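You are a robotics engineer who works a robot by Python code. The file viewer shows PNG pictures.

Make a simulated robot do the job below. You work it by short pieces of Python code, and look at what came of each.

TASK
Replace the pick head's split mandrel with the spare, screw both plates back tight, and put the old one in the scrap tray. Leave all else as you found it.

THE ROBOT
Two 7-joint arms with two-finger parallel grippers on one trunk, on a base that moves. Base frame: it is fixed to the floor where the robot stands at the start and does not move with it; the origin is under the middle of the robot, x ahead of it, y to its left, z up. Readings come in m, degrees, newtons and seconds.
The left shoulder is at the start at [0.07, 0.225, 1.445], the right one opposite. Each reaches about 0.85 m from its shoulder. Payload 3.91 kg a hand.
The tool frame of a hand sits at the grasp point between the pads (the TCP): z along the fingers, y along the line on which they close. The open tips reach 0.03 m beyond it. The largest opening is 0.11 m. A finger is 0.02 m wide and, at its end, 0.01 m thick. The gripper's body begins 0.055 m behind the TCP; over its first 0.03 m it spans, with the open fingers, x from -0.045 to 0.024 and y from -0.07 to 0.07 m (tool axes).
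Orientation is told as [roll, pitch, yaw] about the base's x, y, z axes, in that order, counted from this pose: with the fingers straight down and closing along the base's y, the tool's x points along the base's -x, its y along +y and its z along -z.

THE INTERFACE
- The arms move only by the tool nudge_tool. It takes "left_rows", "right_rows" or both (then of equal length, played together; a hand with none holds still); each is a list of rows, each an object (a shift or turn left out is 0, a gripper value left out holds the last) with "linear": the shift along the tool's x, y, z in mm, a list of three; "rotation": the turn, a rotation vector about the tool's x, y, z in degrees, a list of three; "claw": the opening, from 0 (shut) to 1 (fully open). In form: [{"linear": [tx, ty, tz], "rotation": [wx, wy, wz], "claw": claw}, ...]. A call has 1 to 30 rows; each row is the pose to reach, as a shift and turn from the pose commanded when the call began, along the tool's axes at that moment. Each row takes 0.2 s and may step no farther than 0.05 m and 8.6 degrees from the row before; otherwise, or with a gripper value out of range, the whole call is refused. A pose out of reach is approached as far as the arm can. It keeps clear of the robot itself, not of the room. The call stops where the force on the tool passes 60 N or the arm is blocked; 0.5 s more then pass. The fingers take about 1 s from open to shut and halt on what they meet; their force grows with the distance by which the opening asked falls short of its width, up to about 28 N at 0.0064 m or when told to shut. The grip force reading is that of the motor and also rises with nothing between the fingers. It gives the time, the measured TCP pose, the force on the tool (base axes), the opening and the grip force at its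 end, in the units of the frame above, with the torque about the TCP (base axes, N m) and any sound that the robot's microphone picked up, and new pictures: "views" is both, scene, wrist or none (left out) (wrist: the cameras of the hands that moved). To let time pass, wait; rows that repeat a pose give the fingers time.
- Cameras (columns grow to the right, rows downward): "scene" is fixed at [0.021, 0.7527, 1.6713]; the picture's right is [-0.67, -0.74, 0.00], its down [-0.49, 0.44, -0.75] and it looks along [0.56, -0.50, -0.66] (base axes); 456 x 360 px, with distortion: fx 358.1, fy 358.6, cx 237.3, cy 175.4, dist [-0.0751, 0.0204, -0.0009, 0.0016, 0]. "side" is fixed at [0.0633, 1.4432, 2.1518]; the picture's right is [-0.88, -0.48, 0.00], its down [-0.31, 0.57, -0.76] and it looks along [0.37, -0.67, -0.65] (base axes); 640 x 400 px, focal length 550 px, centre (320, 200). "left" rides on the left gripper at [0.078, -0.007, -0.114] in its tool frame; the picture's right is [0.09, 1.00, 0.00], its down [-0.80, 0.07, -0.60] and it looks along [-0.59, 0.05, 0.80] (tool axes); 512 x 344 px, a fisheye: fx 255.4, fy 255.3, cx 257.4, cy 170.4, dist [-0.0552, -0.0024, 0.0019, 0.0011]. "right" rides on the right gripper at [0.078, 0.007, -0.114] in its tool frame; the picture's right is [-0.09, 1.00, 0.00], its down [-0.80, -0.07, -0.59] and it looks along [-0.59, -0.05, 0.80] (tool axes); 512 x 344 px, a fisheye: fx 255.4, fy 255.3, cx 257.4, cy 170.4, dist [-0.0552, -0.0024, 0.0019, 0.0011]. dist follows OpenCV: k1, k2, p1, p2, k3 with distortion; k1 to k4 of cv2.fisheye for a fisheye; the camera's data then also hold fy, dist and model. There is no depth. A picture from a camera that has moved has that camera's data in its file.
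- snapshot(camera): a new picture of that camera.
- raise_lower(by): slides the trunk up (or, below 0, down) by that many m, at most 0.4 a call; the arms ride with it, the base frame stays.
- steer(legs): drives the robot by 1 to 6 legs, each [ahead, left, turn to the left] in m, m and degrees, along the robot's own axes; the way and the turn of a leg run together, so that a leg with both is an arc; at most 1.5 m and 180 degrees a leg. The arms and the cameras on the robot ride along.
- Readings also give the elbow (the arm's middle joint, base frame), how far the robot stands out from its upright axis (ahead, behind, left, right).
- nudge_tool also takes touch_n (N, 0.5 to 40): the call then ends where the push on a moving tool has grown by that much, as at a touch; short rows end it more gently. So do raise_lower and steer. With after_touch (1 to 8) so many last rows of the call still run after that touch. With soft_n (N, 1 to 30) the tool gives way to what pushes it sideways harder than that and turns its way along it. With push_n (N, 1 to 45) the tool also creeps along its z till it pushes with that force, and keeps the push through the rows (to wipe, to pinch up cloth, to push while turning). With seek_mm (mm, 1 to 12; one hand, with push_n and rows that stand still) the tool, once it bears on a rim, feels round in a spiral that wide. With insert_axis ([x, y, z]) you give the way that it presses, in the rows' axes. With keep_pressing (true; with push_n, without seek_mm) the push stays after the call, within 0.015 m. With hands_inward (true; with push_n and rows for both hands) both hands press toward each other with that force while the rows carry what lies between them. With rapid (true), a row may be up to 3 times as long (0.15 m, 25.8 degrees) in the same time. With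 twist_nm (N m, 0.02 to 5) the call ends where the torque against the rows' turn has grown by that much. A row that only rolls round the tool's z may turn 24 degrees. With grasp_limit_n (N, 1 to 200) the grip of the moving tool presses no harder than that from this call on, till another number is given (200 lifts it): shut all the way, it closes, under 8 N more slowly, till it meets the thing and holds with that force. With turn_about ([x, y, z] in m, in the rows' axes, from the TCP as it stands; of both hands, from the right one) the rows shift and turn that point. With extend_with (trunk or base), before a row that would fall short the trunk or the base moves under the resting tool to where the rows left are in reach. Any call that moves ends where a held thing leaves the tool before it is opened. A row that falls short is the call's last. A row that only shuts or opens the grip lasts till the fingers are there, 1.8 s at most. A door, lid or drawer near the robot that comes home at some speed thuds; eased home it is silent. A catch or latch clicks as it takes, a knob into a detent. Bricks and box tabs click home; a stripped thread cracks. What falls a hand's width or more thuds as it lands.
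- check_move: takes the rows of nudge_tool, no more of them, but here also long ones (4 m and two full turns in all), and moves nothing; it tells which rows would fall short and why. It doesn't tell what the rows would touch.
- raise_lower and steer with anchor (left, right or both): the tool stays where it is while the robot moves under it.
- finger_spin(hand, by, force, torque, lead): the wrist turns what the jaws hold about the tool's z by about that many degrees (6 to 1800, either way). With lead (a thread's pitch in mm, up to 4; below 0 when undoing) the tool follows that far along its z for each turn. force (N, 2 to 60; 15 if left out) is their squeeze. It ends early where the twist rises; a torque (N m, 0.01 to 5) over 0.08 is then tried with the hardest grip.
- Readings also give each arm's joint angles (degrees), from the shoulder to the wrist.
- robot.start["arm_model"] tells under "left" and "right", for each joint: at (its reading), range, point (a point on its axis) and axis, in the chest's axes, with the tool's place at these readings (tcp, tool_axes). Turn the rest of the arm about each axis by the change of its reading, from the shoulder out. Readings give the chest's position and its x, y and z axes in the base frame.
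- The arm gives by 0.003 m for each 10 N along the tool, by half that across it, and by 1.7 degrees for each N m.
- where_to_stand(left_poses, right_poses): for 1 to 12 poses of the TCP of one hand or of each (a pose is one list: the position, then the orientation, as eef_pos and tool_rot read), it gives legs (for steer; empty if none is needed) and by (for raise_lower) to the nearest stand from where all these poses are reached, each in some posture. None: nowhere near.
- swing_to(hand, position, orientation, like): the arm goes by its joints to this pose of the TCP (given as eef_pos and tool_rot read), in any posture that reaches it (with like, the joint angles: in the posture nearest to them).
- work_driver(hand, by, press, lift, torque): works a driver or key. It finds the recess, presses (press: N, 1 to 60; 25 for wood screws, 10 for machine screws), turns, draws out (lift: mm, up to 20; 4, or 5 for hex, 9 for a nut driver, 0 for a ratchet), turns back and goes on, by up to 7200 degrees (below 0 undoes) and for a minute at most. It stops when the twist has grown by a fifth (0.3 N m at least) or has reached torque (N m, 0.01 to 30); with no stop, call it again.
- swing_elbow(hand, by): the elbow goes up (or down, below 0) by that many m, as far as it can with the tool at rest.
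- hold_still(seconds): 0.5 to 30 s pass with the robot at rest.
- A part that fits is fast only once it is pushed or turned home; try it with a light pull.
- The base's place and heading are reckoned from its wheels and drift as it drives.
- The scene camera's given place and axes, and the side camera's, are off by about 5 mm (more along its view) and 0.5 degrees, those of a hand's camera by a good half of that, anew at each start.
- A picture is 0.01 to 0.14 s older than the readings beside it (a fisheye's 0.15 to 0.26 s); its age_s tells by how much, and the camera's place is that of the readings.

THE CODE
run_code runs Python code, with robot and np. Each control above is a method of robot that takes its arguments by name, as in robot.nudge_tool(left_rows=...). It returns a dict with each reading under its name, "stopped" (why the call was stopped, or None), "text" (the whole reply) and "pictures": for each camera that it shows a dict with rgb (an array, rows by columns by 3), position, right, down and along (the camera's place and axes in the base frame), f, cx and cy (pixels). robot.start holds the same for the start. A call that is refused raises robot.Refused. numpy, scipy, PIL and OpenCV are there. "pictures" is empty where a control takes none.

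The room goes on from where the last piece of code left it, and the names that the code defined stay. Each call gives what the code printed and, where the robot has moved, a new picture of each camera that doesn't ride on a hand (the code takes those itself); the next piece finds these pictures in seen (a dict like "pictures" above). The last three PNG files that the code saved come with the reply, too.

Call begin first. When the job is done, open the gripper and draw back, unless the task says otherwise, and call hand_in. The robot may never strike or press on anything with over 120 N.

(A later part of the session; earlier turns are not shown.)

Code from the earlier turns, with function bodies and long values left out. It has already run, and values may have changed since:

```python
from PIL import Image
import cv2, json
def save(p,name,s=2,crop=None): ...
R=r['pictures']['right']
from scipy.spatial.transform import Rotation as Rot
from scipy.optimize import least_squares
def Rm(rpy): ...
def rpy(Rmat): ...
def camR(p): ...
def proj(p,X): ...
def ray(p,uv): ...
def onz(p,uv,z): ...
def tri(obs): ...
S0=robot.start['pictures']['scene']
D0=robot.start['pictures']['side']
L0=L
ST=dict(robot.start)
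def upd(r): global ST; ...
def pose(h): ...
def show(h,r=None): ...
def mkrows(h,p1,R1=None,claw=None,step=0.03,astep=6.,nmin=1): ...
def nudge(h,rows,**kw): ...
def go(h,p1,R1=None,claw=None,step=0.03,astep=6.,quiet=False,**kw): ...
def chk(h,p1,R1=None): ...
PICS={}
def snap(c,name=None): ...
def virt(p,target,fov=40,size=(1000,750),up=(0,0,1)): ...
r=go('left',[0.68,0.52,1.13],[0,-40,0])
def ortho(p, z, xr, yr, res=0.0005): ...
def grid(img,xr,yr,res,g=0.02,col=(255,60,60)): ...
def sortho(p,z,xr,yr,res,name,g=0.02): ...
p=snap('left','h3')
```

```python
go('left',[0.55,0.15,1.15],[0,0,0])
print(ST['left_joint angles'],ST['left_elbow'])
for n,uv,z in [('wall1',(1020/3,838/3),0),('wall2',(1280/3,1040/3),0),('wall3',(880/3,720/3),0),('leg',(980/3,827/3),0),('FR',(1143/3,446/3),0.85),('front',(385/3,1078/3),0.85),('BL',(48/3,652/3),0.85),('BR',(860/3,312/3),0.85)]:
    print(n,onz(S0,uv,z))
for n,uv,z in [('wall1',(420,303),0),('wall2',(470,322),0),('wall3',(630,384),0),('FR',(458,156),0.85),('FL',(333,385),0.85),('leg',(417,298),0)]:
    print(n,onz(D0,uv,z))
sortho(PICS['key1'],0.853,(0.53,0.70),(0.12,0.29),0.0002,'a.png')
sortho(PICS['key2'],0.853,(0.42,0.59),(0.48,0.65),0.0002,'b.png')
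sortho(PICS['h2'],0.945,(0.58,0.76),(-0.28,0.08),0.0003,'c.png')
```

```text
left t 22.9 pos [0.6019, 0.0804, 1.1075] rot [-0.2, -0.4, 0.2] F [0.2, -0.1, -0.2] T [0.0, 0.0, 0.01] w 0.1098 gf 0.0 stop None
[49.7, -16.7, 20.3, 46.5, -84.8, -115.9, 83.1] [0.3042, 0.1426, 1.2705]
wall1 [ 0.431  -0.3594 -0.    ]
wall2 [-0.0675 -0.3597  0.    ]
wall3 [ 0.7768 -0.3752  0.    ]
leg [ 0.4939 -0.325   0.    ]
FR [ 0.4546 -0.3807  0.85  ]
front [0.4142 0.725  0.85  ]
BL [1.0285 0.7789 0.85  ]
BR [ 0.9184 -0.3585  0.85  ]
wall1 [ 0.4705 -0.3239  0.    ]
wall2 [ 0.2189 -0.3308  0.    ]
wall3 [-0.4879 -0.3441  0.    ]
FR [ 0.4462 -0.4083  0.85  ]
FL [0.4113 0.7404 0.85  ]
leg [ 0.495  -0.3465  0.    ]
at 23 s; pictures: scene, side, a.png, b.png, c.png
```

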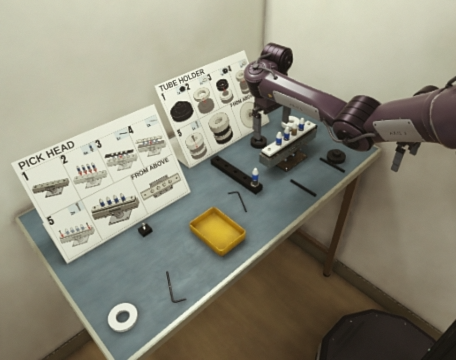

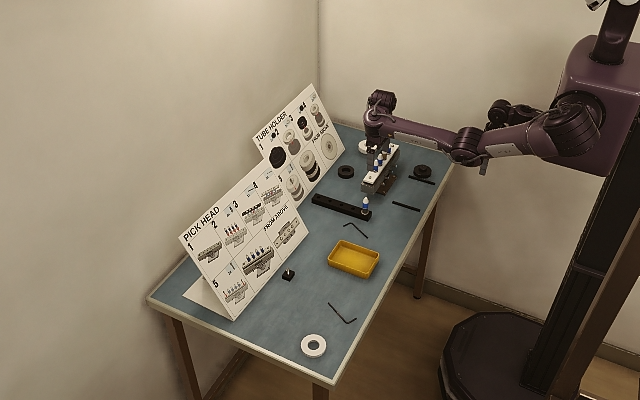

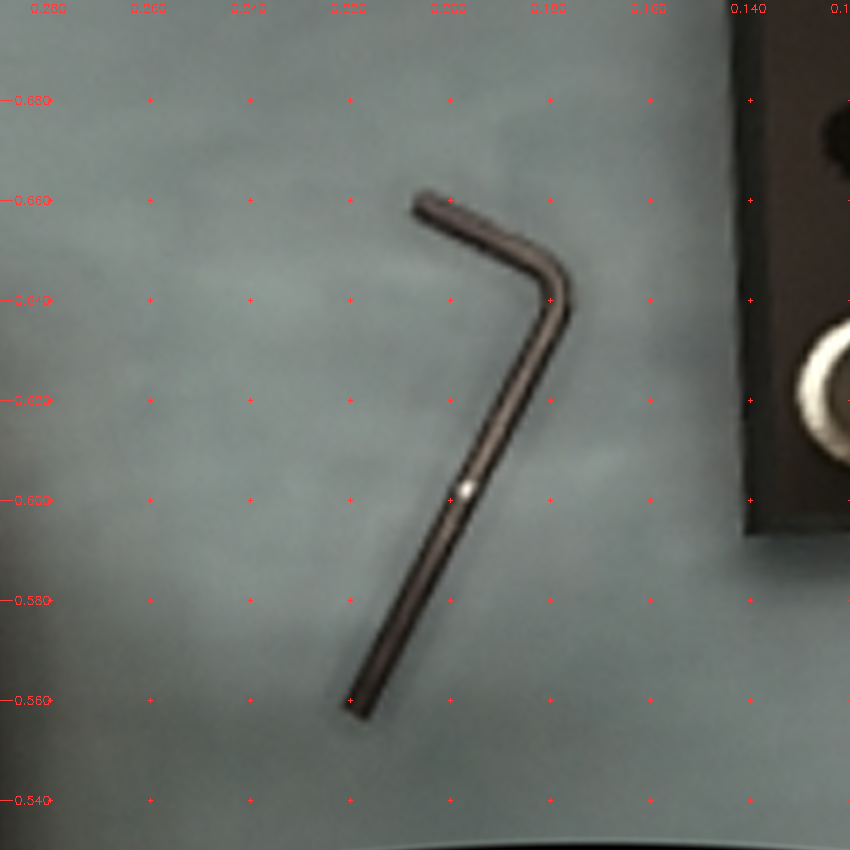

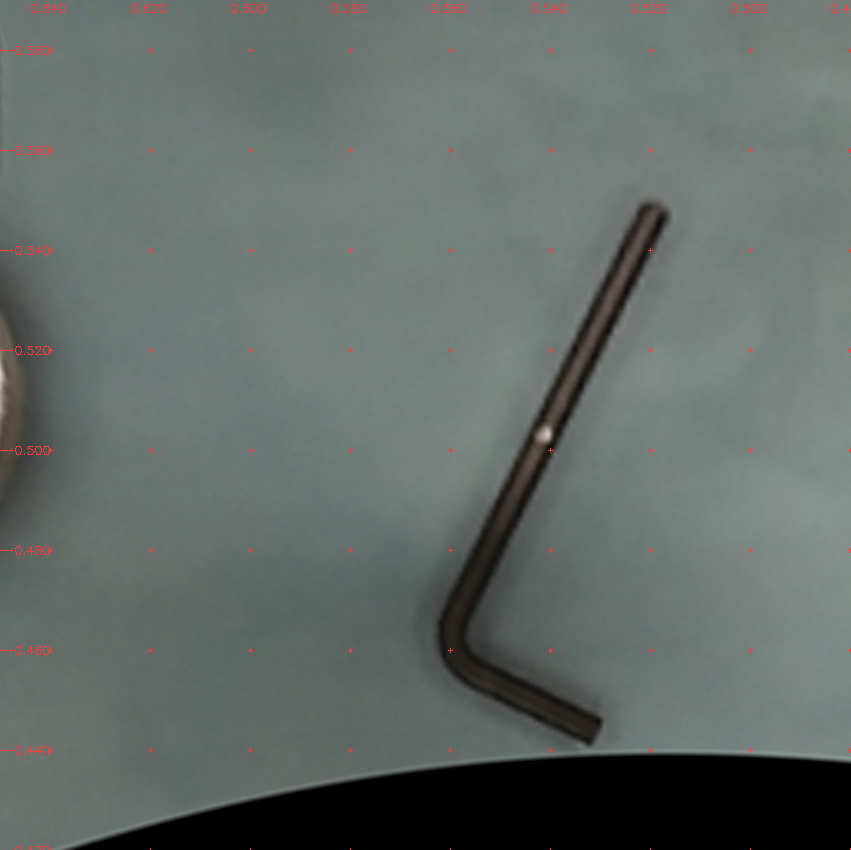

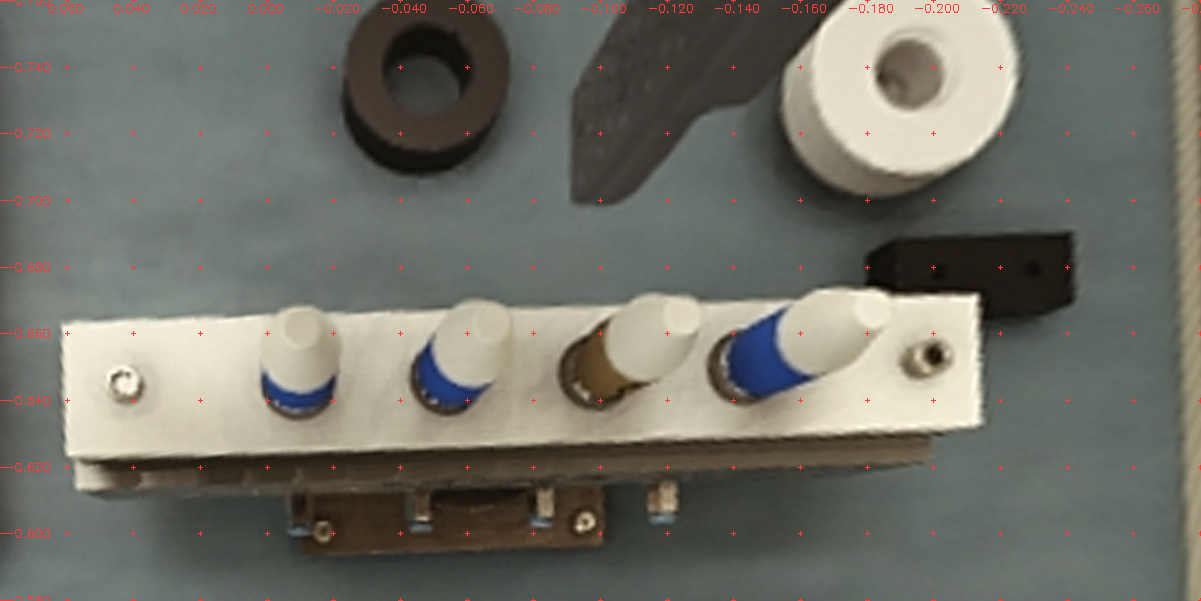

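```python
r=upd(robot.swing_to(hand='left',position=[0.5,0.16,1.2],orientation=[0,0,0],like=[102.4,35.9,-102.6,95.8,-83.7,9.4,149.3])); show('left',r); print(r['left_joint angles'],r['left_elbow'])
for uv in [(850/2,2/2),(880/2,55/2),(990/2,97/2)]: print(onz(R,uv,0))
for uv in [(757/2,2/2),(820/2,40/2),(890/2,58/2)]: print(onz(L0,uv,0))
for uv in [(530/2,3/2),(610/2,37/2),(680/2,35/2),(745/2,3/2)]: print('base',onz(R,uv,0.15))
print('legs',onz(R,(465/2,142/2),0),onz(R,(868/2,137/2),0))
```

```text
left t 29.6 pos [0.4993, 0.1603, 1.2] rot [0.1, 0.1, 0.2] F [0.0, -0.5, -0.6] T [0.01, -0.01, 0.03] w 0.1098 gf 0.0 stop None
[105.7, 35.0, -108.1, 96.4, -79.7, 11.7, 150.6] [0.3177, 0.3832, 1.5077]
[0.0895 0.6195 0.    ]
[0.2162 0.7277 0.    ]
[0.2218 1.29   0.    ]
[0.2198 0.7811 0.    ]
[0.2615 1.005  0.    ]
[0.2087 1.2952 0.    ]
base [ 0.1857 -0.1838  0.15  ]
base [ 0.2596 -0.0426  0.15  ]
base [0.2505 0.094  0.15  ]
base [0.1661 0.2357 0.15  ]
legs [ 0.4888 -0.3486  0.    ] [0.4578 0.7019 0.    ]
at 30 s; pictures: scene, side
```

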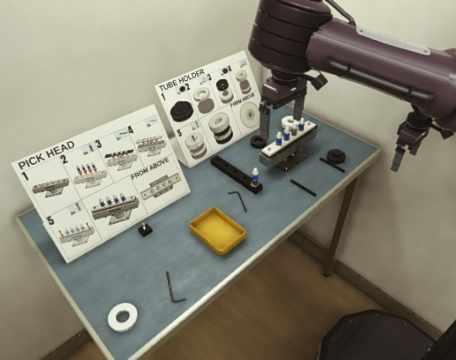

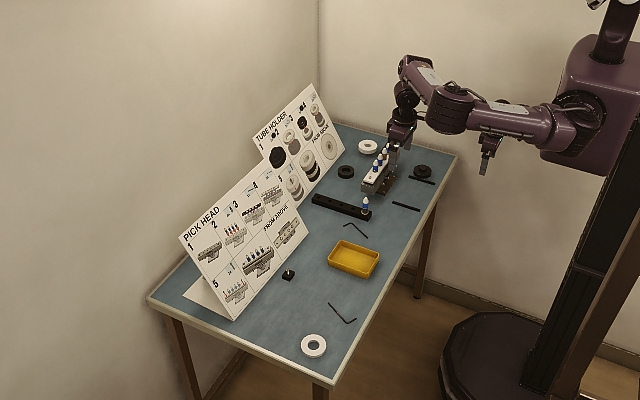

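```python
go('left',[0.36,0.45,1.15],[0,25,0])
print(ST['left_joint angles'],ST['left_elbow'])
p=snap('left','floor'); save(p['rgb'][::-1,::-1],'a.png',2)
sortho(p,0.0,(-0.7,0.7),(-0.2,1.4),0.002,'b.png',0.2)
```

```text
left t 32.8 pos [0.3734, 0.4281, 1.1524] rot [-0.1, 23.0, -0.1] F [-0.5, 1.1, 0.8] T [-0.01, 0.04, -0.01] w 0.1098 gf 0.0 stop None
[124.3, 59.1, -147.5, 94.2, -83.5, 25.2, 112.6] [0.2154, 0.4761, 1.5213]
at 33 s; pictures: scene, side, a.png, b.png
```

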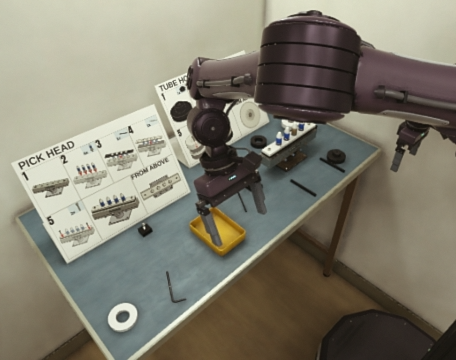

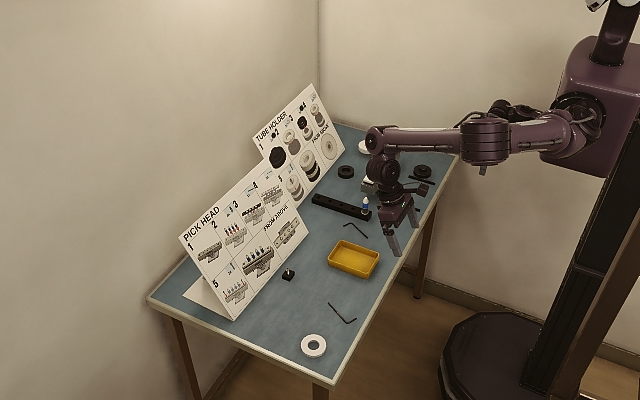

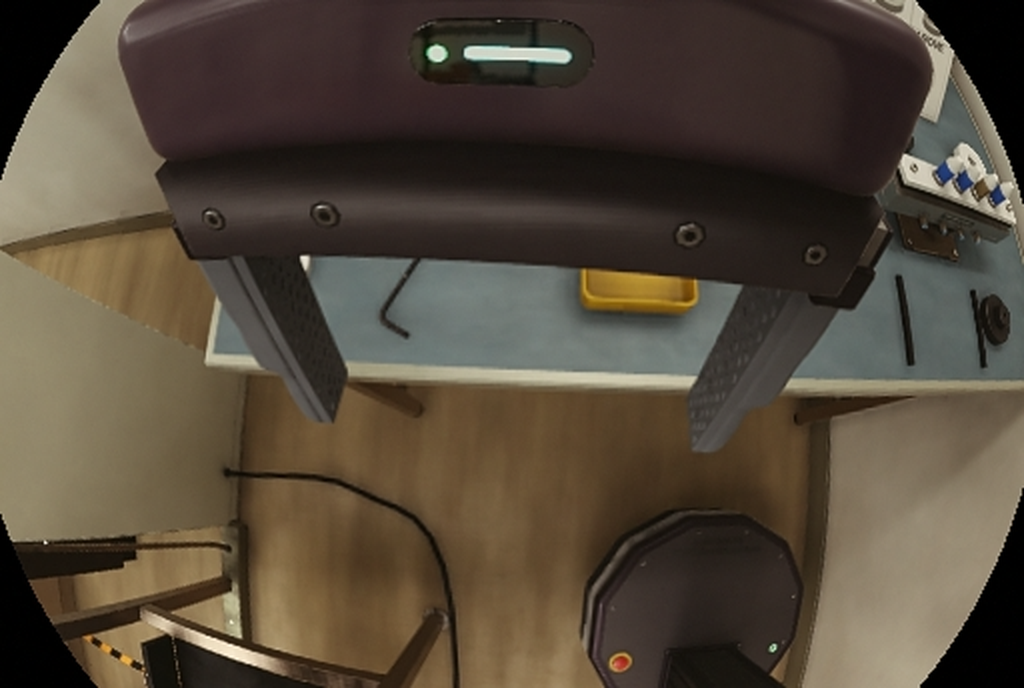

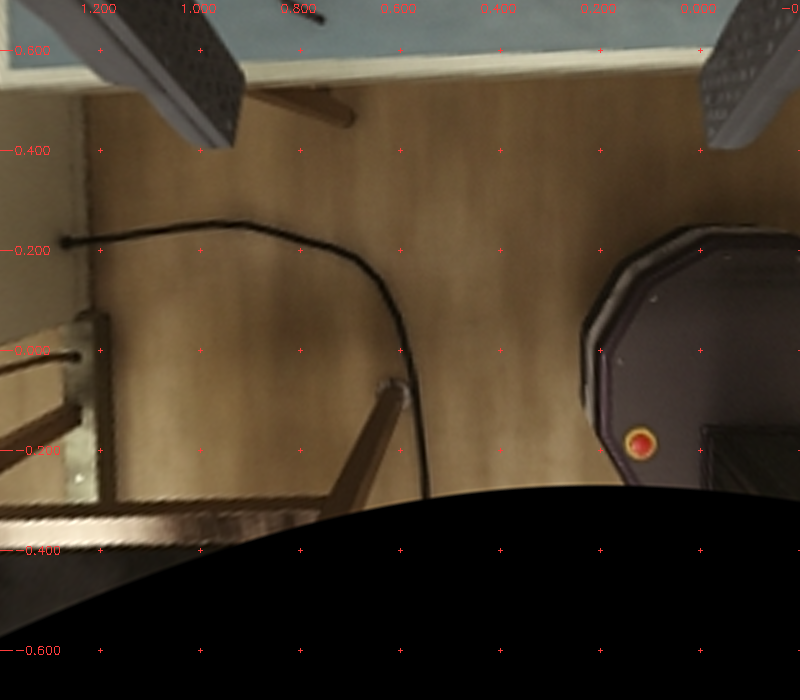

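```python
AM=robot.start['arm_model']
def fk(h,q,chest=None,cax=None,full=False):
    m=AM[h]; T=np.eye(4); pts=[]
    for i in range(7):
        a=np.array(m['axis'][i]); a=a/np.linalg.norm(a); p=np.array(m['point'][i])
        pts.append((T@np.r_[p,1])[:3])
        Ri=Rot.from_rotvec(a*np.radians(q[i]-m['at'][i])).as_matrix()
        Ti=np.eye(4); Ti[:3,:3]=Ri; Ti[:3,3]=p-Ri@p; T=T@Ti
    P=(T@np.r_[m['tcp'],1])[:3]; Rr=T[:3,:3]@np.array(m['tool_axes']).T
    c=np.array(ST['chest position'] if chest is None else chest); A=np.array(ST['chest axes']).T if cax is None else cax
    if full: return c+A@P,A@Rr,[c+A@x for x in pts]
    return c+A@P,A@Rr
def ik(h,P,Rr,q0,chest=None,cax=None,w=0.002):
    if np.array(Rr).shape==(3,): Rr=Rm(Rr)
    rg=np.array(AM[h]['range']); q0=np.clip(np.array(q0,float),rg[:,0]+3.1,rg[:,1]-3.1)
    def f(q):
        p,R_=fk(h,q,chest,cax)
        return np.r_[(p-P)*1000,Rot.from_matrix(R_@Rr.T).as_rotvec(degrees=True)*3,(q-q0)*w]
    s=least_squares(f,q0,bounds=(rg[:,0]+3,rg[:,1]-3))
    return np.round(s.x,1),round(float(np.linalg.norm(s.fun[:6])),2),fk(h,s.x,chest,cax,True)[2][3]
print(fk('left',ST['left_joint angles']),pose('left'))
for ch in ([0.105,0.2,1.446],[0.105,0.2,1.38],[0.125,0.15,1.38]):
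  print(ch)
  for P,o in [([0.655,-0.2,1.06],[0,0,0]),([0.655,-0.2,0.97],[0,0,0]),([0.645,0.04,1.06],[0,0,0]),([0.65,-0.08,0.97],[0,0,90]),([0.65,-0.08,0.97],[0,0,-90]),([0.72,-0.29,0.91],[0,0,0]),([0.5,-0.09,0.88],[0,0,90]),([0.62,0.12,0.93],[0,0,0]),([0.57,0.35,0.93],[0,0,0]),([0.55,0.25,1.15],[0,0,0])]:
    print(P,o,ik('right',np.array(P),o,[20,15,0,80,0,-90,0],ch,np.eye(3),0.02))
  for P,o in [([0.58,0.21,0.88],[0,0,-26]),([0.55,0.25,1.08],[0,-90,-45]),([0.55,0.25,1.08],[0,-90,-90])]:
    print('L',P,o,ik('left',np.array(P),o,[20,15,0,80,0,-50,0],ch,np.eye(3),0.02))
```

```text
(array([0.369 , 0.4274, 1.1536]), array([[-0.922 ,  0.0003, -0.3873],
       [ 0.0012,  1.    , -0.002 ],
       [ 0.3873, -0.0023, -0.922 ]])) (array([0.3734, 0.4281, 1.1524]), array([[-0.9205,  0.0011, -0.3907],
       [ 0.0016,  1.    , -0.0011],
       [ 0.3907, -0.0016, -0.9205]]))
[0.105, 0.2, 1.446]
[0.655, -0.2, 1.06] [0, 0, 0] (array([  26.7,    8.8,   19.2,   74.4,   -5.2, -102.6,  -15.9]), 0.01, array([ 0.3212, -0.0778,  1.1914]))
[0.655, -0.2, 0.97] [0, 0, 0] (array([ 25.7,   9.7,  18.6,  61. ,  -8.4, -88.5, -12.5]), 0.01, array([ 0.3162, -0.0821,  1.1895]))
[0.645, 0.04, 1.06] [0, 0, 0] (array([  20.8,   -2.3,   -8.5,   84.3,    3.4, -105.4,    5.5]), 0.0, array([ 0.2964, -0.0104,  1.1736]))
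[0.65, -0.08, 0.97] [0, 0, 90] (array([ 24.2,   5.8,  11.5,  64.6, -48.4, -89.4, -54.5]), 0.01, array([ 0.3113, -0.0598,  1.1829]))
[0.65, -0.08, 0.97] [0, 0, -90] (array([ 23.3,   0.4,   0.6,  66.7,  40.1, -90.2,  49.2]), 0.01, array([ 0.3083, -0.0276,  1.179 ]))
[0.72, -0.29, 0.91] [0, 0, 0] (array([ 52.6,  21. ,  15.2,   7. ,  -0.1, -56.1, -25.6]), 29.44, array([ 0.4038, -0.1377,  1.2933]))
[0.5, -0.09, 0.88] [0, 0, 90] (array([ -2. ,  15.2,   5.2,  81.1, -59.2, -72.1, -37. ]), 0.01, array([ 0.1816, -0.1057,  1.1568]))
[0.62, 0.12, 0.93] [0, 0, 0] (array([ 17.5,  -6.4, -17.5,  66.6,   6.5, -85.4,  12.1]), 0.0, array([0.2793, 0.0139, 1.1688]))
[0.57, 0.35, 0.93] [0, 0, 0] (array([ 35.8, -20. , -42.8,  36.9, -35.3, -70.4,  79.5]), 8.11, array([0.3454, 0.0901, 1.2306]))
[0.55, 0.25, 1.15] [0, 0, 0] (array([  17.1,  -12.1,  -34.1,   97.7,    0. , -112. ,   36. ]), 22.96, array([0.2727, 0.0487, 1.1734]))
L [0.58, 0.21, 0.88] [0, 0, -26] (array([ 16.6,  -8.5, -26.4,  58.5,  -0.5, -77.3,   2.1]), 0.01, array([0.2731, 0.3715, 1.1688]))
L [0.55, 0.25, 1.08] [0, -90, -45] (array([-18.8,  18.2, -14.3, 102.6, -25.5,  14.6,   6.4]), 0.01, array([0.0976, 0.5139, 1.1688]))
L [0.55, 0.25, 1.08] [0, -90, -90] (array([ 18.9,  22.8, -20.5,  65.9, -81. ,  29.1,  -6.8]), 0.03, array([0.2795, 0.5347, 1.1887]))
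[0.105, 0.2, 1.38]
[0.655, -0.2, 1.06] [0, 0, 0] (array([  29.9,    9.6,   18.3,   80.4,   -3.2, -111.9,  -17.6]), 0.01, array([ 0.3347, -0.0816,  1.1347]))
[0.655, -0.2, 0.97] [0, 0, 0] (array([ 26. ,   8.8,  19.3,  71.4,  -6.1, -99. , -15.1]), 0.01, array([ 0.3181, -0.0778,  1.1236]))
[0.645, 0.04, 1.06] [0, 0, 0] (array([  22.9,   -3.1,   -7.2,   91.5,    0. , -112. ,    7.8]), 9.77, array([ 0.3061, -0.0067,  1.1126]))
[0.65, -0.08, 0.97] [0, 0, 90] (array([  24.2,   -1.2,   18.4,   76.8,  -41.5, -102.9,  -65.7]), 0.02, array([ 0.3119, -0.0256,  1.1149]))
[0.65, -0.08, 0.97] [0, 0, -90] (array([  23.1,    6.2,   -5.7,   77.2,   38.9, -102.7,   54.7]), 0.01, array([ 0.3069, -0.0559,  1.114 ]))
[0.72, -0.29, 0.91] [0, 0, 0] (array([ 58.4,  22.4,  13. ,   7.2,  -0.2, -66.7, -25.6]), 7.03, array([ 0.4161, -0.1437,  1.2533]))
[0.5, -0.09, 0.88] [0, 0, 90] (array([ -3.6,  -3.4,  22.7,  95.9, -51.5, -92.3, -61.4]), 0.02, array([ 0.1711, -0.0154,  1.0799]))
[0.62, 0.12, 0.93] [0, 0, 0] (array([ 17.2,  -5.3, -18.6,  77.9,   6.3, -96.1,  13.1]), 0.0, array([0.278 , 0.0087, 1.1016]))
[0.57, 0.35, 0.93] [0, 0, 0] (array([ 46.1, -20. , -45.9,  37. , -67.5, -67.4, 112.2]), 6.47, array([0.3803, 0.0908, 1.1988]))
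[0.55, 0.25, 1.15] [0, 0, 0] (array([  17.9,  -12.7,  -34. ,  105.3,   -0. , -112. ,   36. ]), 51.76, array([0.2764, 0.0515, 1.1096]))
L [0.58, 0.21, 0.88] [0, 0, -26] (array([ 14.3,  -7.3, -26.4,  72.6,  -2.1, -88.7,   3.5]), 0.01, array([0.2621, 0.3776, 1.0979]))
L [0.55, 0.25, 1.08] [0, -90, -45] (array([-20.4,  20.6, -12.6, 114.7, -24.8,   6.3,  12.8]), 0.01, array([0.0915, 0.5262, 1.1088]))
L [0.55, 0.25, 1.08] [0, -90, -90] (array([ 15.2,  23.4, -12.8,  81.4, -81. ,  25. ,   6.1]), 0.02, array([0.2628, 0.5398, 1.1184]))
[0.125, 0.15, 1.38]
[0.655, -0.2, 1.06] [0, 0, 0] (array([  22.8,    6. ,   13.8,   91. ,   -0. , -112. ,  -15. ]), 9.31, array([ 0.3246, -0.1113,  1.1136]))
[0.655, -0.2, 0.97] [0, 0, 0] (array([  19.9,    4.9,   15.2,   81.1,   -3.5, -101.7,  -12.4]), 0.01, array([ 0.3111, -0.1062,  1.1066]))
[0.645, 0.04, 1.06] [0, 0, 0] (array([  20.3,   -5.1,  -13.4,   94.4,    0. , -112. ,   14.2]), 12.03, array([ 0.313 , -0.0443,  1.1075]))
[0.65, -0.08, 0.97] [0, 0, 90] (array([  19.1,   -5. ,   13. ,   83.7,  -38.1, -104.5,  -63.6]), 0.02, array([ 0.3078, -0.0537,  1.1043]))
[0.65, -0.08, 0.97] [0, 0, -90] (array([  19.3,    5.7,  -12.6,   83.3,   40.2, -104.7,   60.9]), 0.01, array([ 0.3089, -0.1006,  1.105 ]))
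[0.72, -0.29, 0.91] [0, 0, 0] (array([ 40.3,  16.1,  16. ,  38.2,  -8.7, -81.2, -14. ]), 0.02, array([ 0.3913, -0.1639,  1.1747]))
[0.5, -0.09, 0.88] [0, 0, 90] (array([ -9.6,  -3.8,  14. , 101.3, -47.8, -91.8, -56.6]), 0.02, array([ 0.1609, -0.0605,  1.0815]))
[0.62, 0.12, 0.93] [0, 0, 0] (array([ 16.5,  -7.1, -25.4,  78. ,   8.5, -96.2,  17.9]), 0.01, array([ 0.2932, -0.0296,  1.1015]))
[0.57, 0.35, 0.93] [0, 0, 0] (array([ 46.1, -20. , -57.1,  41.8, -65.3, -58.6, 120.2]), 25.93, array([0.3975, 0.0431, 1.1971]))
[0.55, 0.25, 1.15] [0, 0, 0] (array([  19.3,  -16.8,  -39.3,  100.5,   -0. , -112. ,   42.2]), 48.22, array([0.2998, 0.0235, 1.1183]))
L [0.58, 0.21, 0.88] [0, 0, -26] (array([  7.4,  -3.1, -21.9,  82.4,  -4.3, -90.6,   0.4]), 0.01, array([0.2487, 0.3508, 1.0864]))
L [0.55, 0.25, 1.08] [0, -90, -45] (array([-27.2,  23.9,  -3.6, 117.6, -29.1,  12. ,  15.5]), 0.01, array([0.0837, 0.4948, 1.1265]))
L [0.55, 0.25, 1.08] [0, -90, -90] (array([ 11.5,  31.9, -12.1,  85. , -81. ,  32.8,   5.8]), 0.02, array([0.2617, 0.5296, 1.1328]))
at 33 s; pictures: none, as the robot has not moved
```

```python
go('left',[0.42,0.30,1.15],[0,0,0])
q,e,el=ik('left',np.array([0.40,0.25,1.06]),[0,0,0],[0,15,0,100,0,-100,0],w=0.02); print(q,e,el)
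r=upd(robot.swing_to(hand='left',position=[0.40,0.25,1.06],orientation=[0,0,0],like=q.tolist())); show('left',r); print(r['left_joint angles'],r['left_elbow'])
r=upd(robot.steer(legs=[[0.0,0.2,0],[0.11,0,0]])); print(r['text'])
```

```text
left t 34.9 pos [0.4213, 0.2976, 1.1508] rot [-0.1, -0.2, 0.1] F [-0.5, 0.4, -0.2] T [-0.02, -0.02, 0.02] w 0.1098 gf 0.0 stop None
[  -6.2    0.9    2.9  116.3    3.5 -110.3   -6. ] 0.0 [0.0559 0.2312 1.1442]
Traceback (most recent call last):
  File "code12", line 4, in <module>
    r=upd(robot.swing_to(hand='left',position=[0.40,0.25,1.06],orientation=[0,0,0],like=q.tolist())); show('left',r); print(r['left_joint angles'],r['left_elbow'])
          ~~~~~~~~~~~~~~^^^^^^^^^^^^^^^^^^^^^^^^^^^^^^^^^^^^^^^^^^^^^^^^^^^^^^^^^^^^^^^^^^^^^^^^^^^
Refused: it found no way there; nothing moved
at 35 s; pictures: scene, side
```

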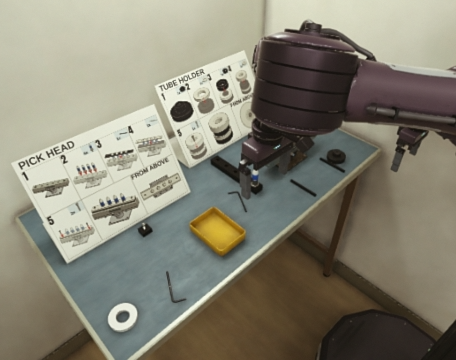

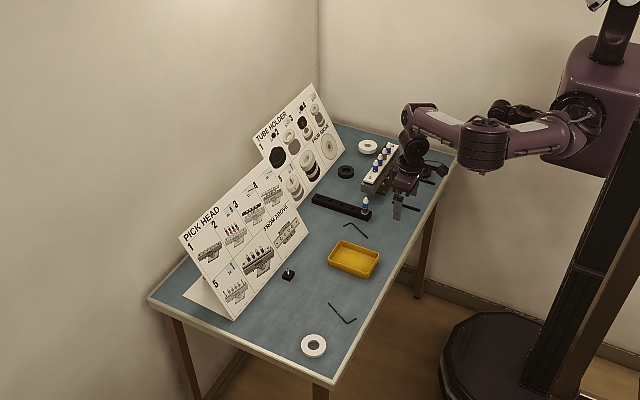

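```python
print(ST['left_joint angles'],ST['left_elbow'])
go('left',[0.45,0.28,1.06],[0,0,0])
print(ST['left_joint angles'],ST['left_elbow'])
r=upd(robot.swing_elbow(hand='left',by=-0.2)); show('left',r)
print(ST['left_joint angles'],ST['left_elbow'])
```

```text
[118.7, 60.6, -130.9, 114.9, -70.2, 5.8, 140.3] [0.2174, 0.4777, 1.5093]
left t 36.3 pos [0.4491, 0.2797, 1.0581] rot [0.0, 0.1, -0.1] F [0.1, -1.0, 0.3] T [0.0, -0.02, 0.0] w 0.1098 gf 0.0 stop None
[96.5, 53.0, -122.3, 101.7, -62.7, -1.6, 137.2] [0.2651, 0.4558, 1.458]
left t 37.8 pos [0.4491, 0.28, 1.0582] rot [-0.1, 0.1, -0.1] F [0.3, -0.8, -0.3] T [0.01, 0.0, -0.02] w 0.1098 gf 0.0 stop None
[60.5, 56.3, -73.8, 97.7, -83.2, -17.0, 128.1] [0.2326, 0.4627, 1.3593]
at 38 s; pictures: scene, side
```

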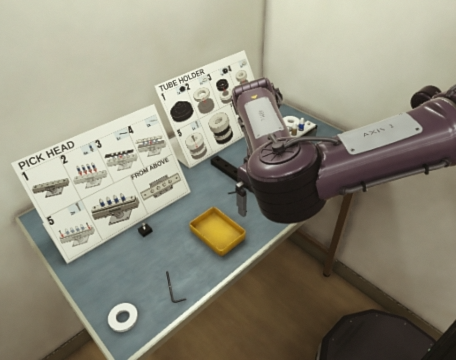

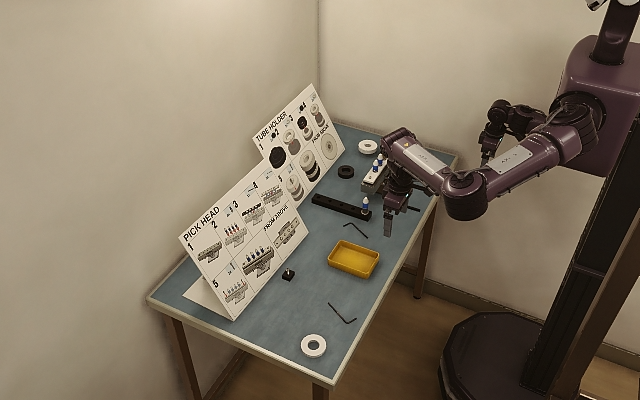

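```python
go('left',[0.55,0.28,1.15],[0,-60,0])
print(ST['left_joint angles'],ST['left_elbow'])
r=upd(robot.swing_elbow(hand='left',by=-0.25)); show('left',r)
print(ST['left_joint angles'],ST['left_elbow'])
go('left',[0.42,0.25,1.04],[0,0,0])
print(ST['left_joint angles'],ST['left_elbow'])
```

```text
left t 40.4 pos [0.5494, 0.281, 1.1516] rot [0.3, -59.8, -0.3] F [-0.5, -0.2, 0.5] T [-0.04, -0.02, 0.0] w 0.1098 gf 0.0 stop None
[48.4, 75.8, -81.0, 119.0, 4.0, -43.0, 84.9] [0.1395, 0.5094, 1.3841]
left t 43.5 pos [0.5487, 0.2799, 1.1508] rot [0.4, -60.0, -0.4] F [-0.1, -0.3, 0.9] T [-0.02, 0.01, -0.01] w 0.1098 gf 0.1 stop None
[-9.9, 6.8, 10.2, 118.6, -17.8, -47.5, 16.0] [0.0381, 0.2623, 1.149]
left t 49.1 pos [0.4207, 0.2502, 1.0416] rot [-0.2, 0.0, 0.1] F [-0.1, -0.7, 1.0] T [-0.02, 0.01, 0.02] w 0.1098 gf 0.0 stop None
[63.5, 56.4, -83.1, 104.2, -78.0, -17.7, 134.9] [0.2366, 0.4633, 1.3635]
at 49 s; pictures: scene, side
```

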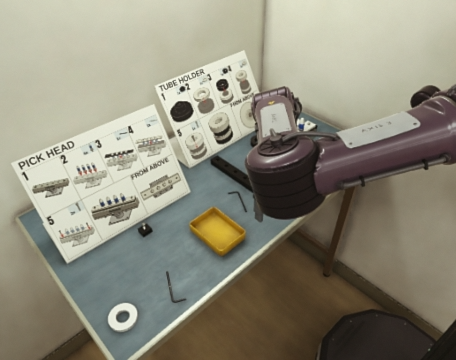

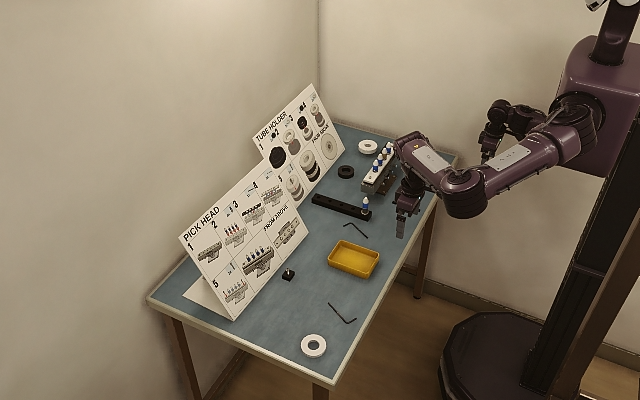

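```python
r=upd(robot.steer(legs=[[0.0,0.06,0],[0.12,0.165,0]])); print(r['text'])
```

```text
time_s: 51.9
left_eef_pos: [0.5423, 0.4797, 1.0391]
left_tool_rot: [-0.3, 0.0, 0.1]
left_force: [0.7, 0.0, 0.7]
left_wrist_torque: [-0.02, -0.03, 0.03]
left_grip_width: 0.1098
left_gripper_force: 0.1
left_joint angles: [63.4, 56.4, -83.1, 104.1, -77.9, -17.7, 134.9]
left_elbow: [0.3517, 0.6901, 1.3647]
right_eef_pos: [0.4253, 0.0091, 0.9989]
right_tool_rot: [-0.1, 0.2, 0.2]
right_force: [0.6, -0.1, -0.3]
right_wrist_torque: [0.01, -0.02, 0.0]
right_grip_width: 0.11
right_gripper_force: 0.1
right_joint angles: [-29.2, 0.8, -1.2, 125.3, 0.7, -96.1, 0.7]
right_elbow: [0.0613, -0.0005, 1.1714]
trunk travel left (down, up): [-0.939, 0.001]
robot x, y, heading: [0.1219, 0.2302, 0.0]
stands out: [0.497, 0.265, 0.537, 0.289]
chest position: [0.1254, 0.2304, 1.4427]
chest axes: [[1.0, 0.0007, -0.0033], [-0.0007, 1.0, -0.0017], [0.0033, 0.0017, 1.0]]
at 52 s; pictures: scene, side
```

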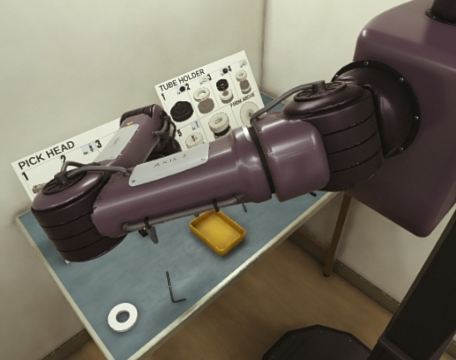

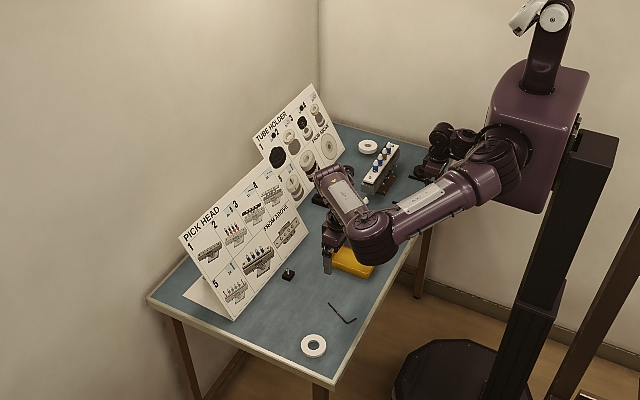

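```python
def unrot(u,v,s=2): return (511-(u+0.5)/s+0.5,343-(v+0.5)/s+0.5)
pf=PICS['floor']; D=seen['side']
n1=np.cross(ray(pf,unrot(437,615)),ray(pf,unrot(398,686))); 
for uv in [(568,385),(600,305),(636,222)]:
    v=ray(D,uv); t=n1@(pf['position']-D['position'])/(n1@v); print(D['position']+t*v)
save(D,'a.png',3,(400,0,640,400))
go('right',[0.50,0.0,1.07],[0,0,0]); print(ST['right_joint angles'],ST['right_elbow'])
go('right',[0.64,-0.08,1.07],[0,0,0]); print(ST['right_joint angles'],ST['right_elbow'])
p=snap('right','r1'); save(p['rgb'][::-1,::-1],'b.png',2)
```

```text
[-0.098   0.6008  1.0549]
[-0.0834  0.5906  1.3117]
[-0.0753  0.5837  1.52  ]
right t 53.2 pos [0.423, 0.0084, 1.0001] rot [-0.1, 0.2, 0.1] F [-0.4, 0.0, 0.4] T [0.04, -0.04, 0.0] w 0.11 gf 0.1 stop None
[-29.5, 0.7, -1.0, 125.5, 0.7, -96.0, 0.5] [0.0603, 0.0003, 1.1718]
right t 53.4 pos [0.4229, 0.0085, 1.0002] rot [0.0, 0.1, 0.1] F [0.0, 0.1, 0.1] T [-0.01, 0.0, 0.03] w 0.11 gf 0.1 stop None
[-29.5, 0.7, -1.0, 125.5, 0.7, -96.0, 0.5] [0.0603, 0.0003, 1.1718]
at 53 s; pictures: scene, side, a.png, b.png
```

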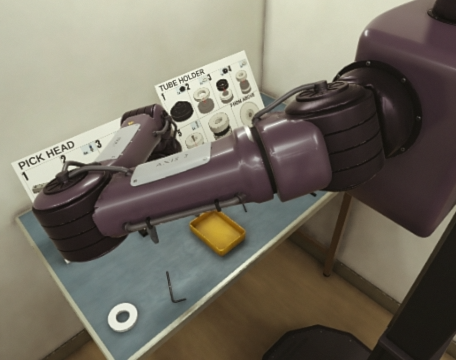

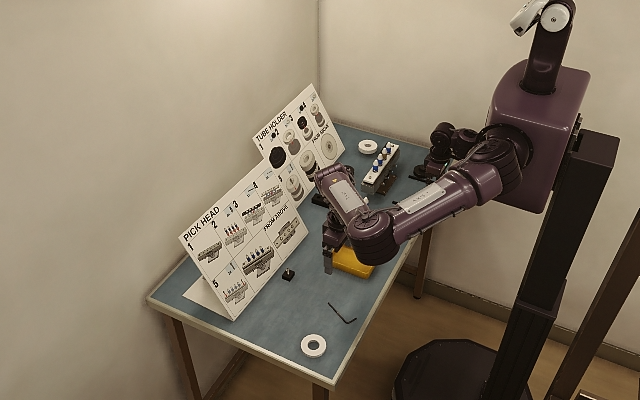

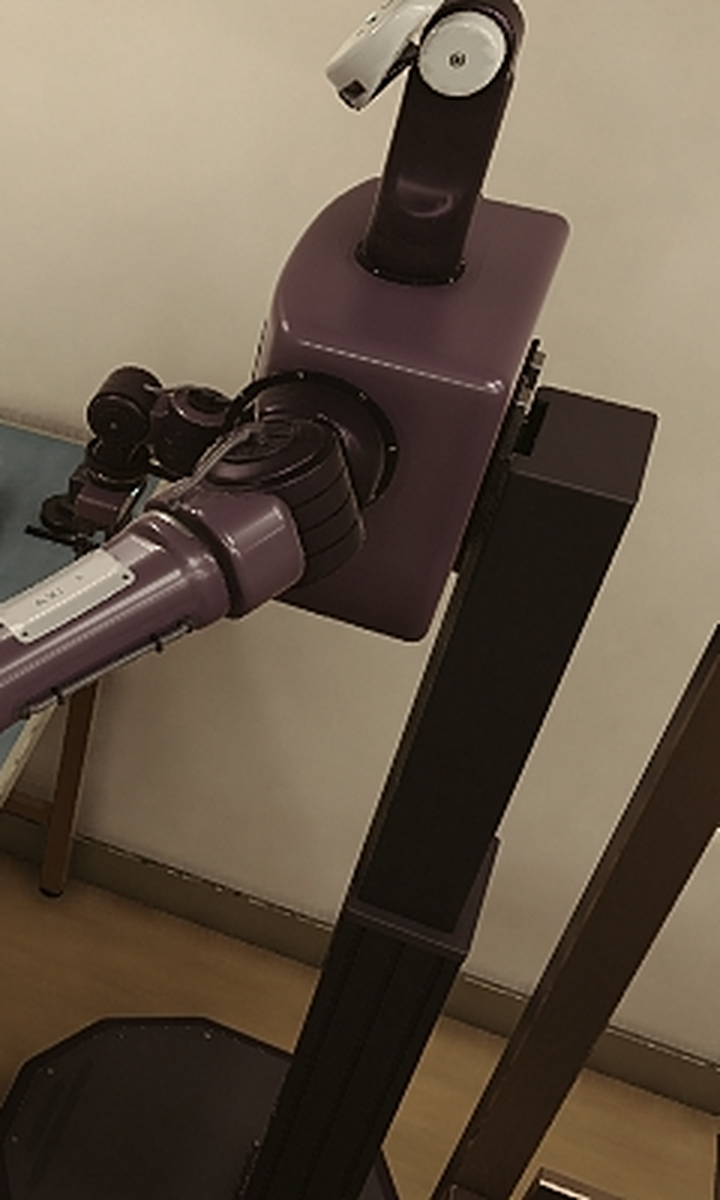

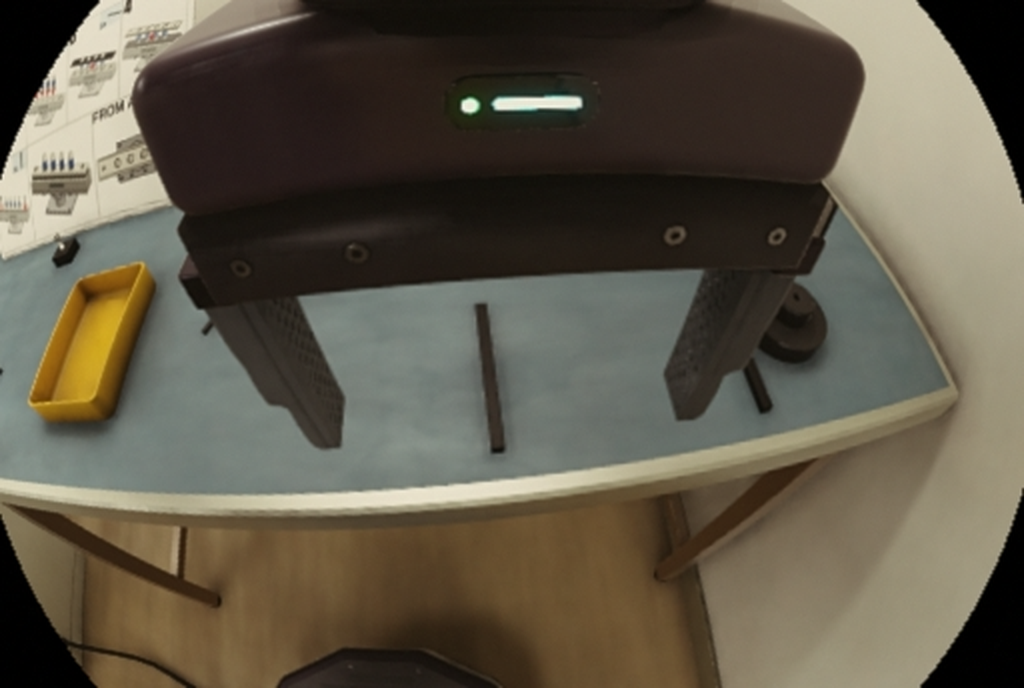

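```python
print(ST['text'])
chk('right',[0.50,0.0,1.07],[0,0,0])
chk('right',[0.50,0.0,1.0],[0,0,0])
chk('right',[0.50,0.0,1.07],[0,-30,0])
```

```text
time_s: 53.4
left_eef_pos: [0.54, 0.48, 1.0384]
left_tool_rot: [-0.2, -0.1, 0.1]
left_force: [0.5, -0.2, 0.1]
left_wrist_torque: [0.02, -0.04, 0.01]
left_grip_width: 0.1098
left_gripper_force: 0.1
left_joint angles: [63.4, 56.3, -83.1, 104.1, -78.0, -17.7, 134.9]
left_elbow: [0.3517, 0.6901, 1.3647]
right_eef_pos: [0.4229, 0.0085, 1.0002]
right_tool_rot: [0.0, 0.1, 0.1]
right_force: [0.0, 0.1, 0.1]
right_wrist_torque: [-0.01, 0.0, 0.03]
right_grip_width: 0.11
right_gripper_force: 0.1
right_joint angles: [-29.5, 0.7, -1.0, 125.5, 0.7, -96.0, 0.5]
right_elbow: [0.0603, 0.0003, 1.1718]
right hand out of reach, approached as far as the arm can: row 1 (row 1: the arm would meet the robot's body; short by 0.027 m and 0.0 degrees)
right joints allow a turn about the tool's z of: [210.0, 0.0]
trunk travel left (down, up): [-0.939, 0.001]
robot x, y, heading: [0.1218, 0.2302, 0.0]
stands out: [0.496, 0.265, 0.535, 0.291]
chest position: [0.1242, 0.229, 1.4443]
chest axes: [[1.0, 0.0006, -0.0025], [-0.0006, 1.0, -0.0008], [0.0025, 0.0008, 1.0]]
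right hand would fall short: row 1, 2, 3 (row 1: the arm would meet the robot's body; short by 0.036 m and 0.0 degrees; another posture of the arm reaches the last pose; with extend_with the robot looks for a place from which the rows are in reach)
right hand would fall short: row 1, 2 (row 1: the arm would meet the robot's body; short by 0.039 m and 0.0 degrees; another posture of the arm reaches the last pose; with extend_with the robot looks for a place from which the rows are in reach)
every row is in reach
at 53 s; pictures: scene, side
```

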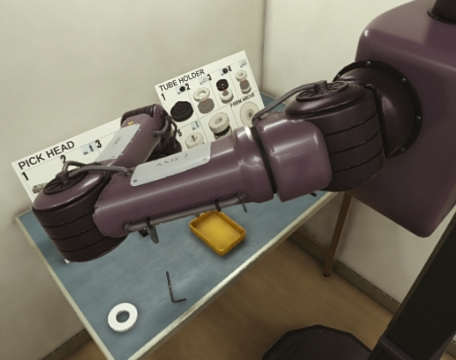

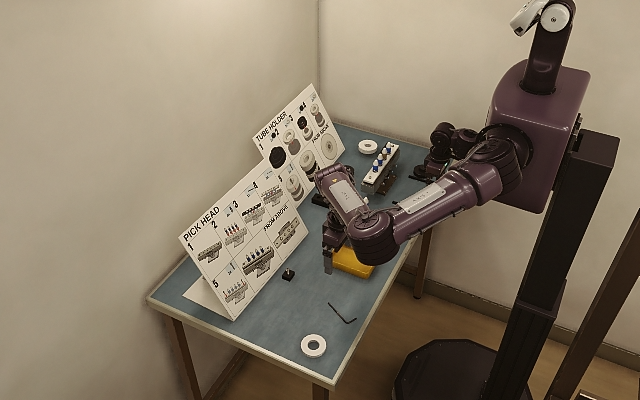

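```python
def show(h,r=None):
    r=r or ST
    print(h,'t',r.get('time_s'),'pos',r[h+'_eef_pos'],'rot',r[h+'_tool_rot'],'F',r[h+'_force'],'T',r[h+'_wrist_torque'],'w',r[h+'_grip_width'],'gf',r[h+'_gripper_force'],'stop',r.get('stopped'))
    print('    q',r[h+'_joint angles'],'elb',r[h+'_elbow'],'|',r.get(h+" joints allow a turn about the tool's z of"))
    known=('time_s','left_','right_','trunk travel','robot x','stands out','chest ','left joints allow','right joints allow')
    for l in r['text'].split('\n'):
        if not l.startswith(known): print('    !!',l)
go('right',[0.54,0.0,1.09],[0,-30,0])
p=snap('right','r0'); save(p['rgb'][::-1,::-1],'a.png',2)
chk('right',[0.64,-0.08,1.07],[0,0,0])
go('right',[0.64,-0.08,1.07],[0,0,0])
p=snap('right','r1'); save(p['rgb'][::-1,::-1],'b.png',2)
```

```text
right t 55.1 pos [0.5409, -0.0002, 1.092] rot [0.0, -29.6, 0.1] F [-0.3, -0.6, 0.7] T [0.02, 0.0, 0.02] w 0.11 gf 0.1 stop None
    q [-21.9, -1.8, 1.4, 131.1, 0.0, -79.4, -2.3] elb [0.0963, 0.0135, 1.1599] | [160.0, -290.0]
every row is in reach
right t 58.9 pos [0.5697, -0.024, 1.0856] rot [0.3, -21.2, 0.0] F [0.6, 0.6, -1.0] T [-0.02, 0.0, 0.01] w 0.11 gf 0.1 stop stopped in row 3 (right hand): the arm was blocked (arm near the robot's body); the commanded pose is now the measured one
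    q [-9.2, -3.5, 5.4, 121.8, 3.6, -91.3, -10.0] elb [0.1653, 0.0191, 1.1424] | [230.0, -70.0]
    !! stops so far: 1
    !! stopped in row 3 (right hand): the arm was blocked (arm near the robot's body); the commanded pose is now the measured one
at 59 s; pictures: scene, side, a.png, b.png
```

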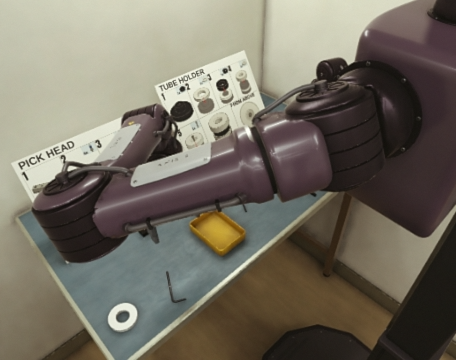

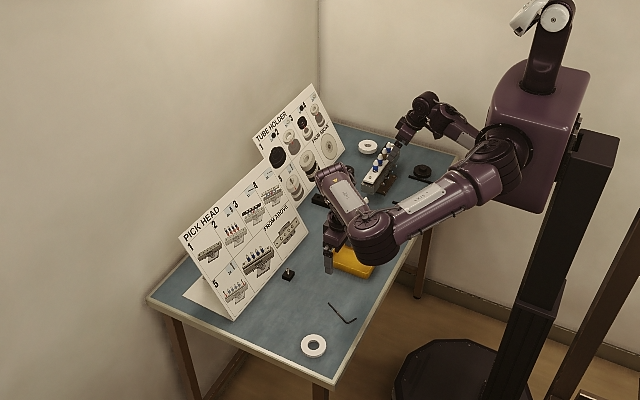

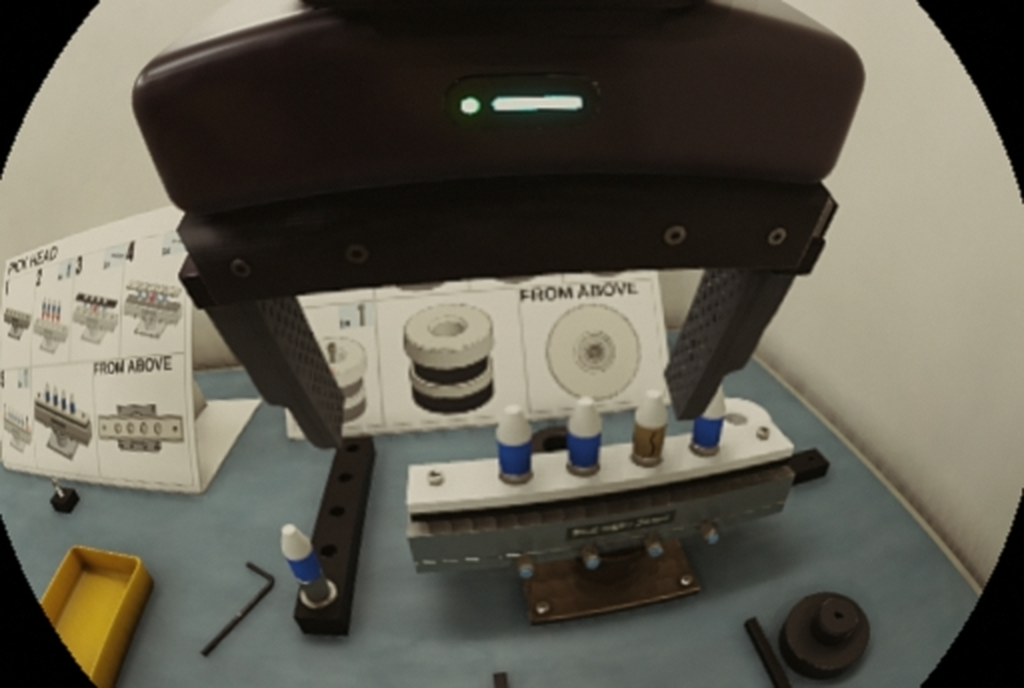

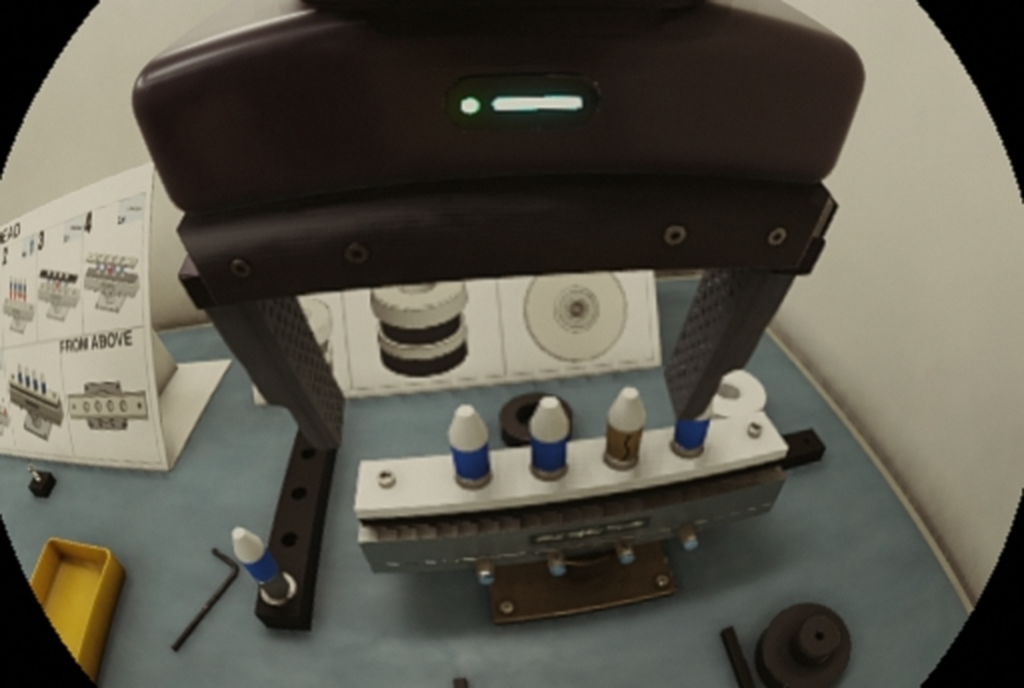

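```python
go('right',[0.58,-0.02,1.11],[0,-50,0])
r=upd(robot.swing_elbow(hand='right',by=0.2)); show('right',r)
chk('right',[0.60,-0.05,1.09],[0,0,0])
```

```text
right t 61.0 pos [0.5838, -0.0202, 1.1075] rot [-0.1, -50.1, 0.1] F [0.5, -1.1, 0.3] T [0.02, 0.02, -0.02] w 0.11 gf 0.1 stop None
    q [-24.7, -1.4, 7.6, 129.0, -11.8, -53.6, 6.2] elb [0.0828, 0.0056, 1.1637] | [10.0, -250.0]
    !! stops so far: 1
right t 63.8 pos [0.5832, -0.0207, 1.1087] rot [0.0, -50.0, -0.1] F [0.3, -0.5, 1.1] T [0.0, -0.01, 0.0] w 0.11 gf 0.0 stop None
    q [14.0, 75.9, -53.7, 129.3, 1.2, -50.7, 80.8] elb [0.2234, -0.2829, 1.3586] | None
    !! stops so far: 1
every row is in reach
at 64 s; pictures: scene, side
```

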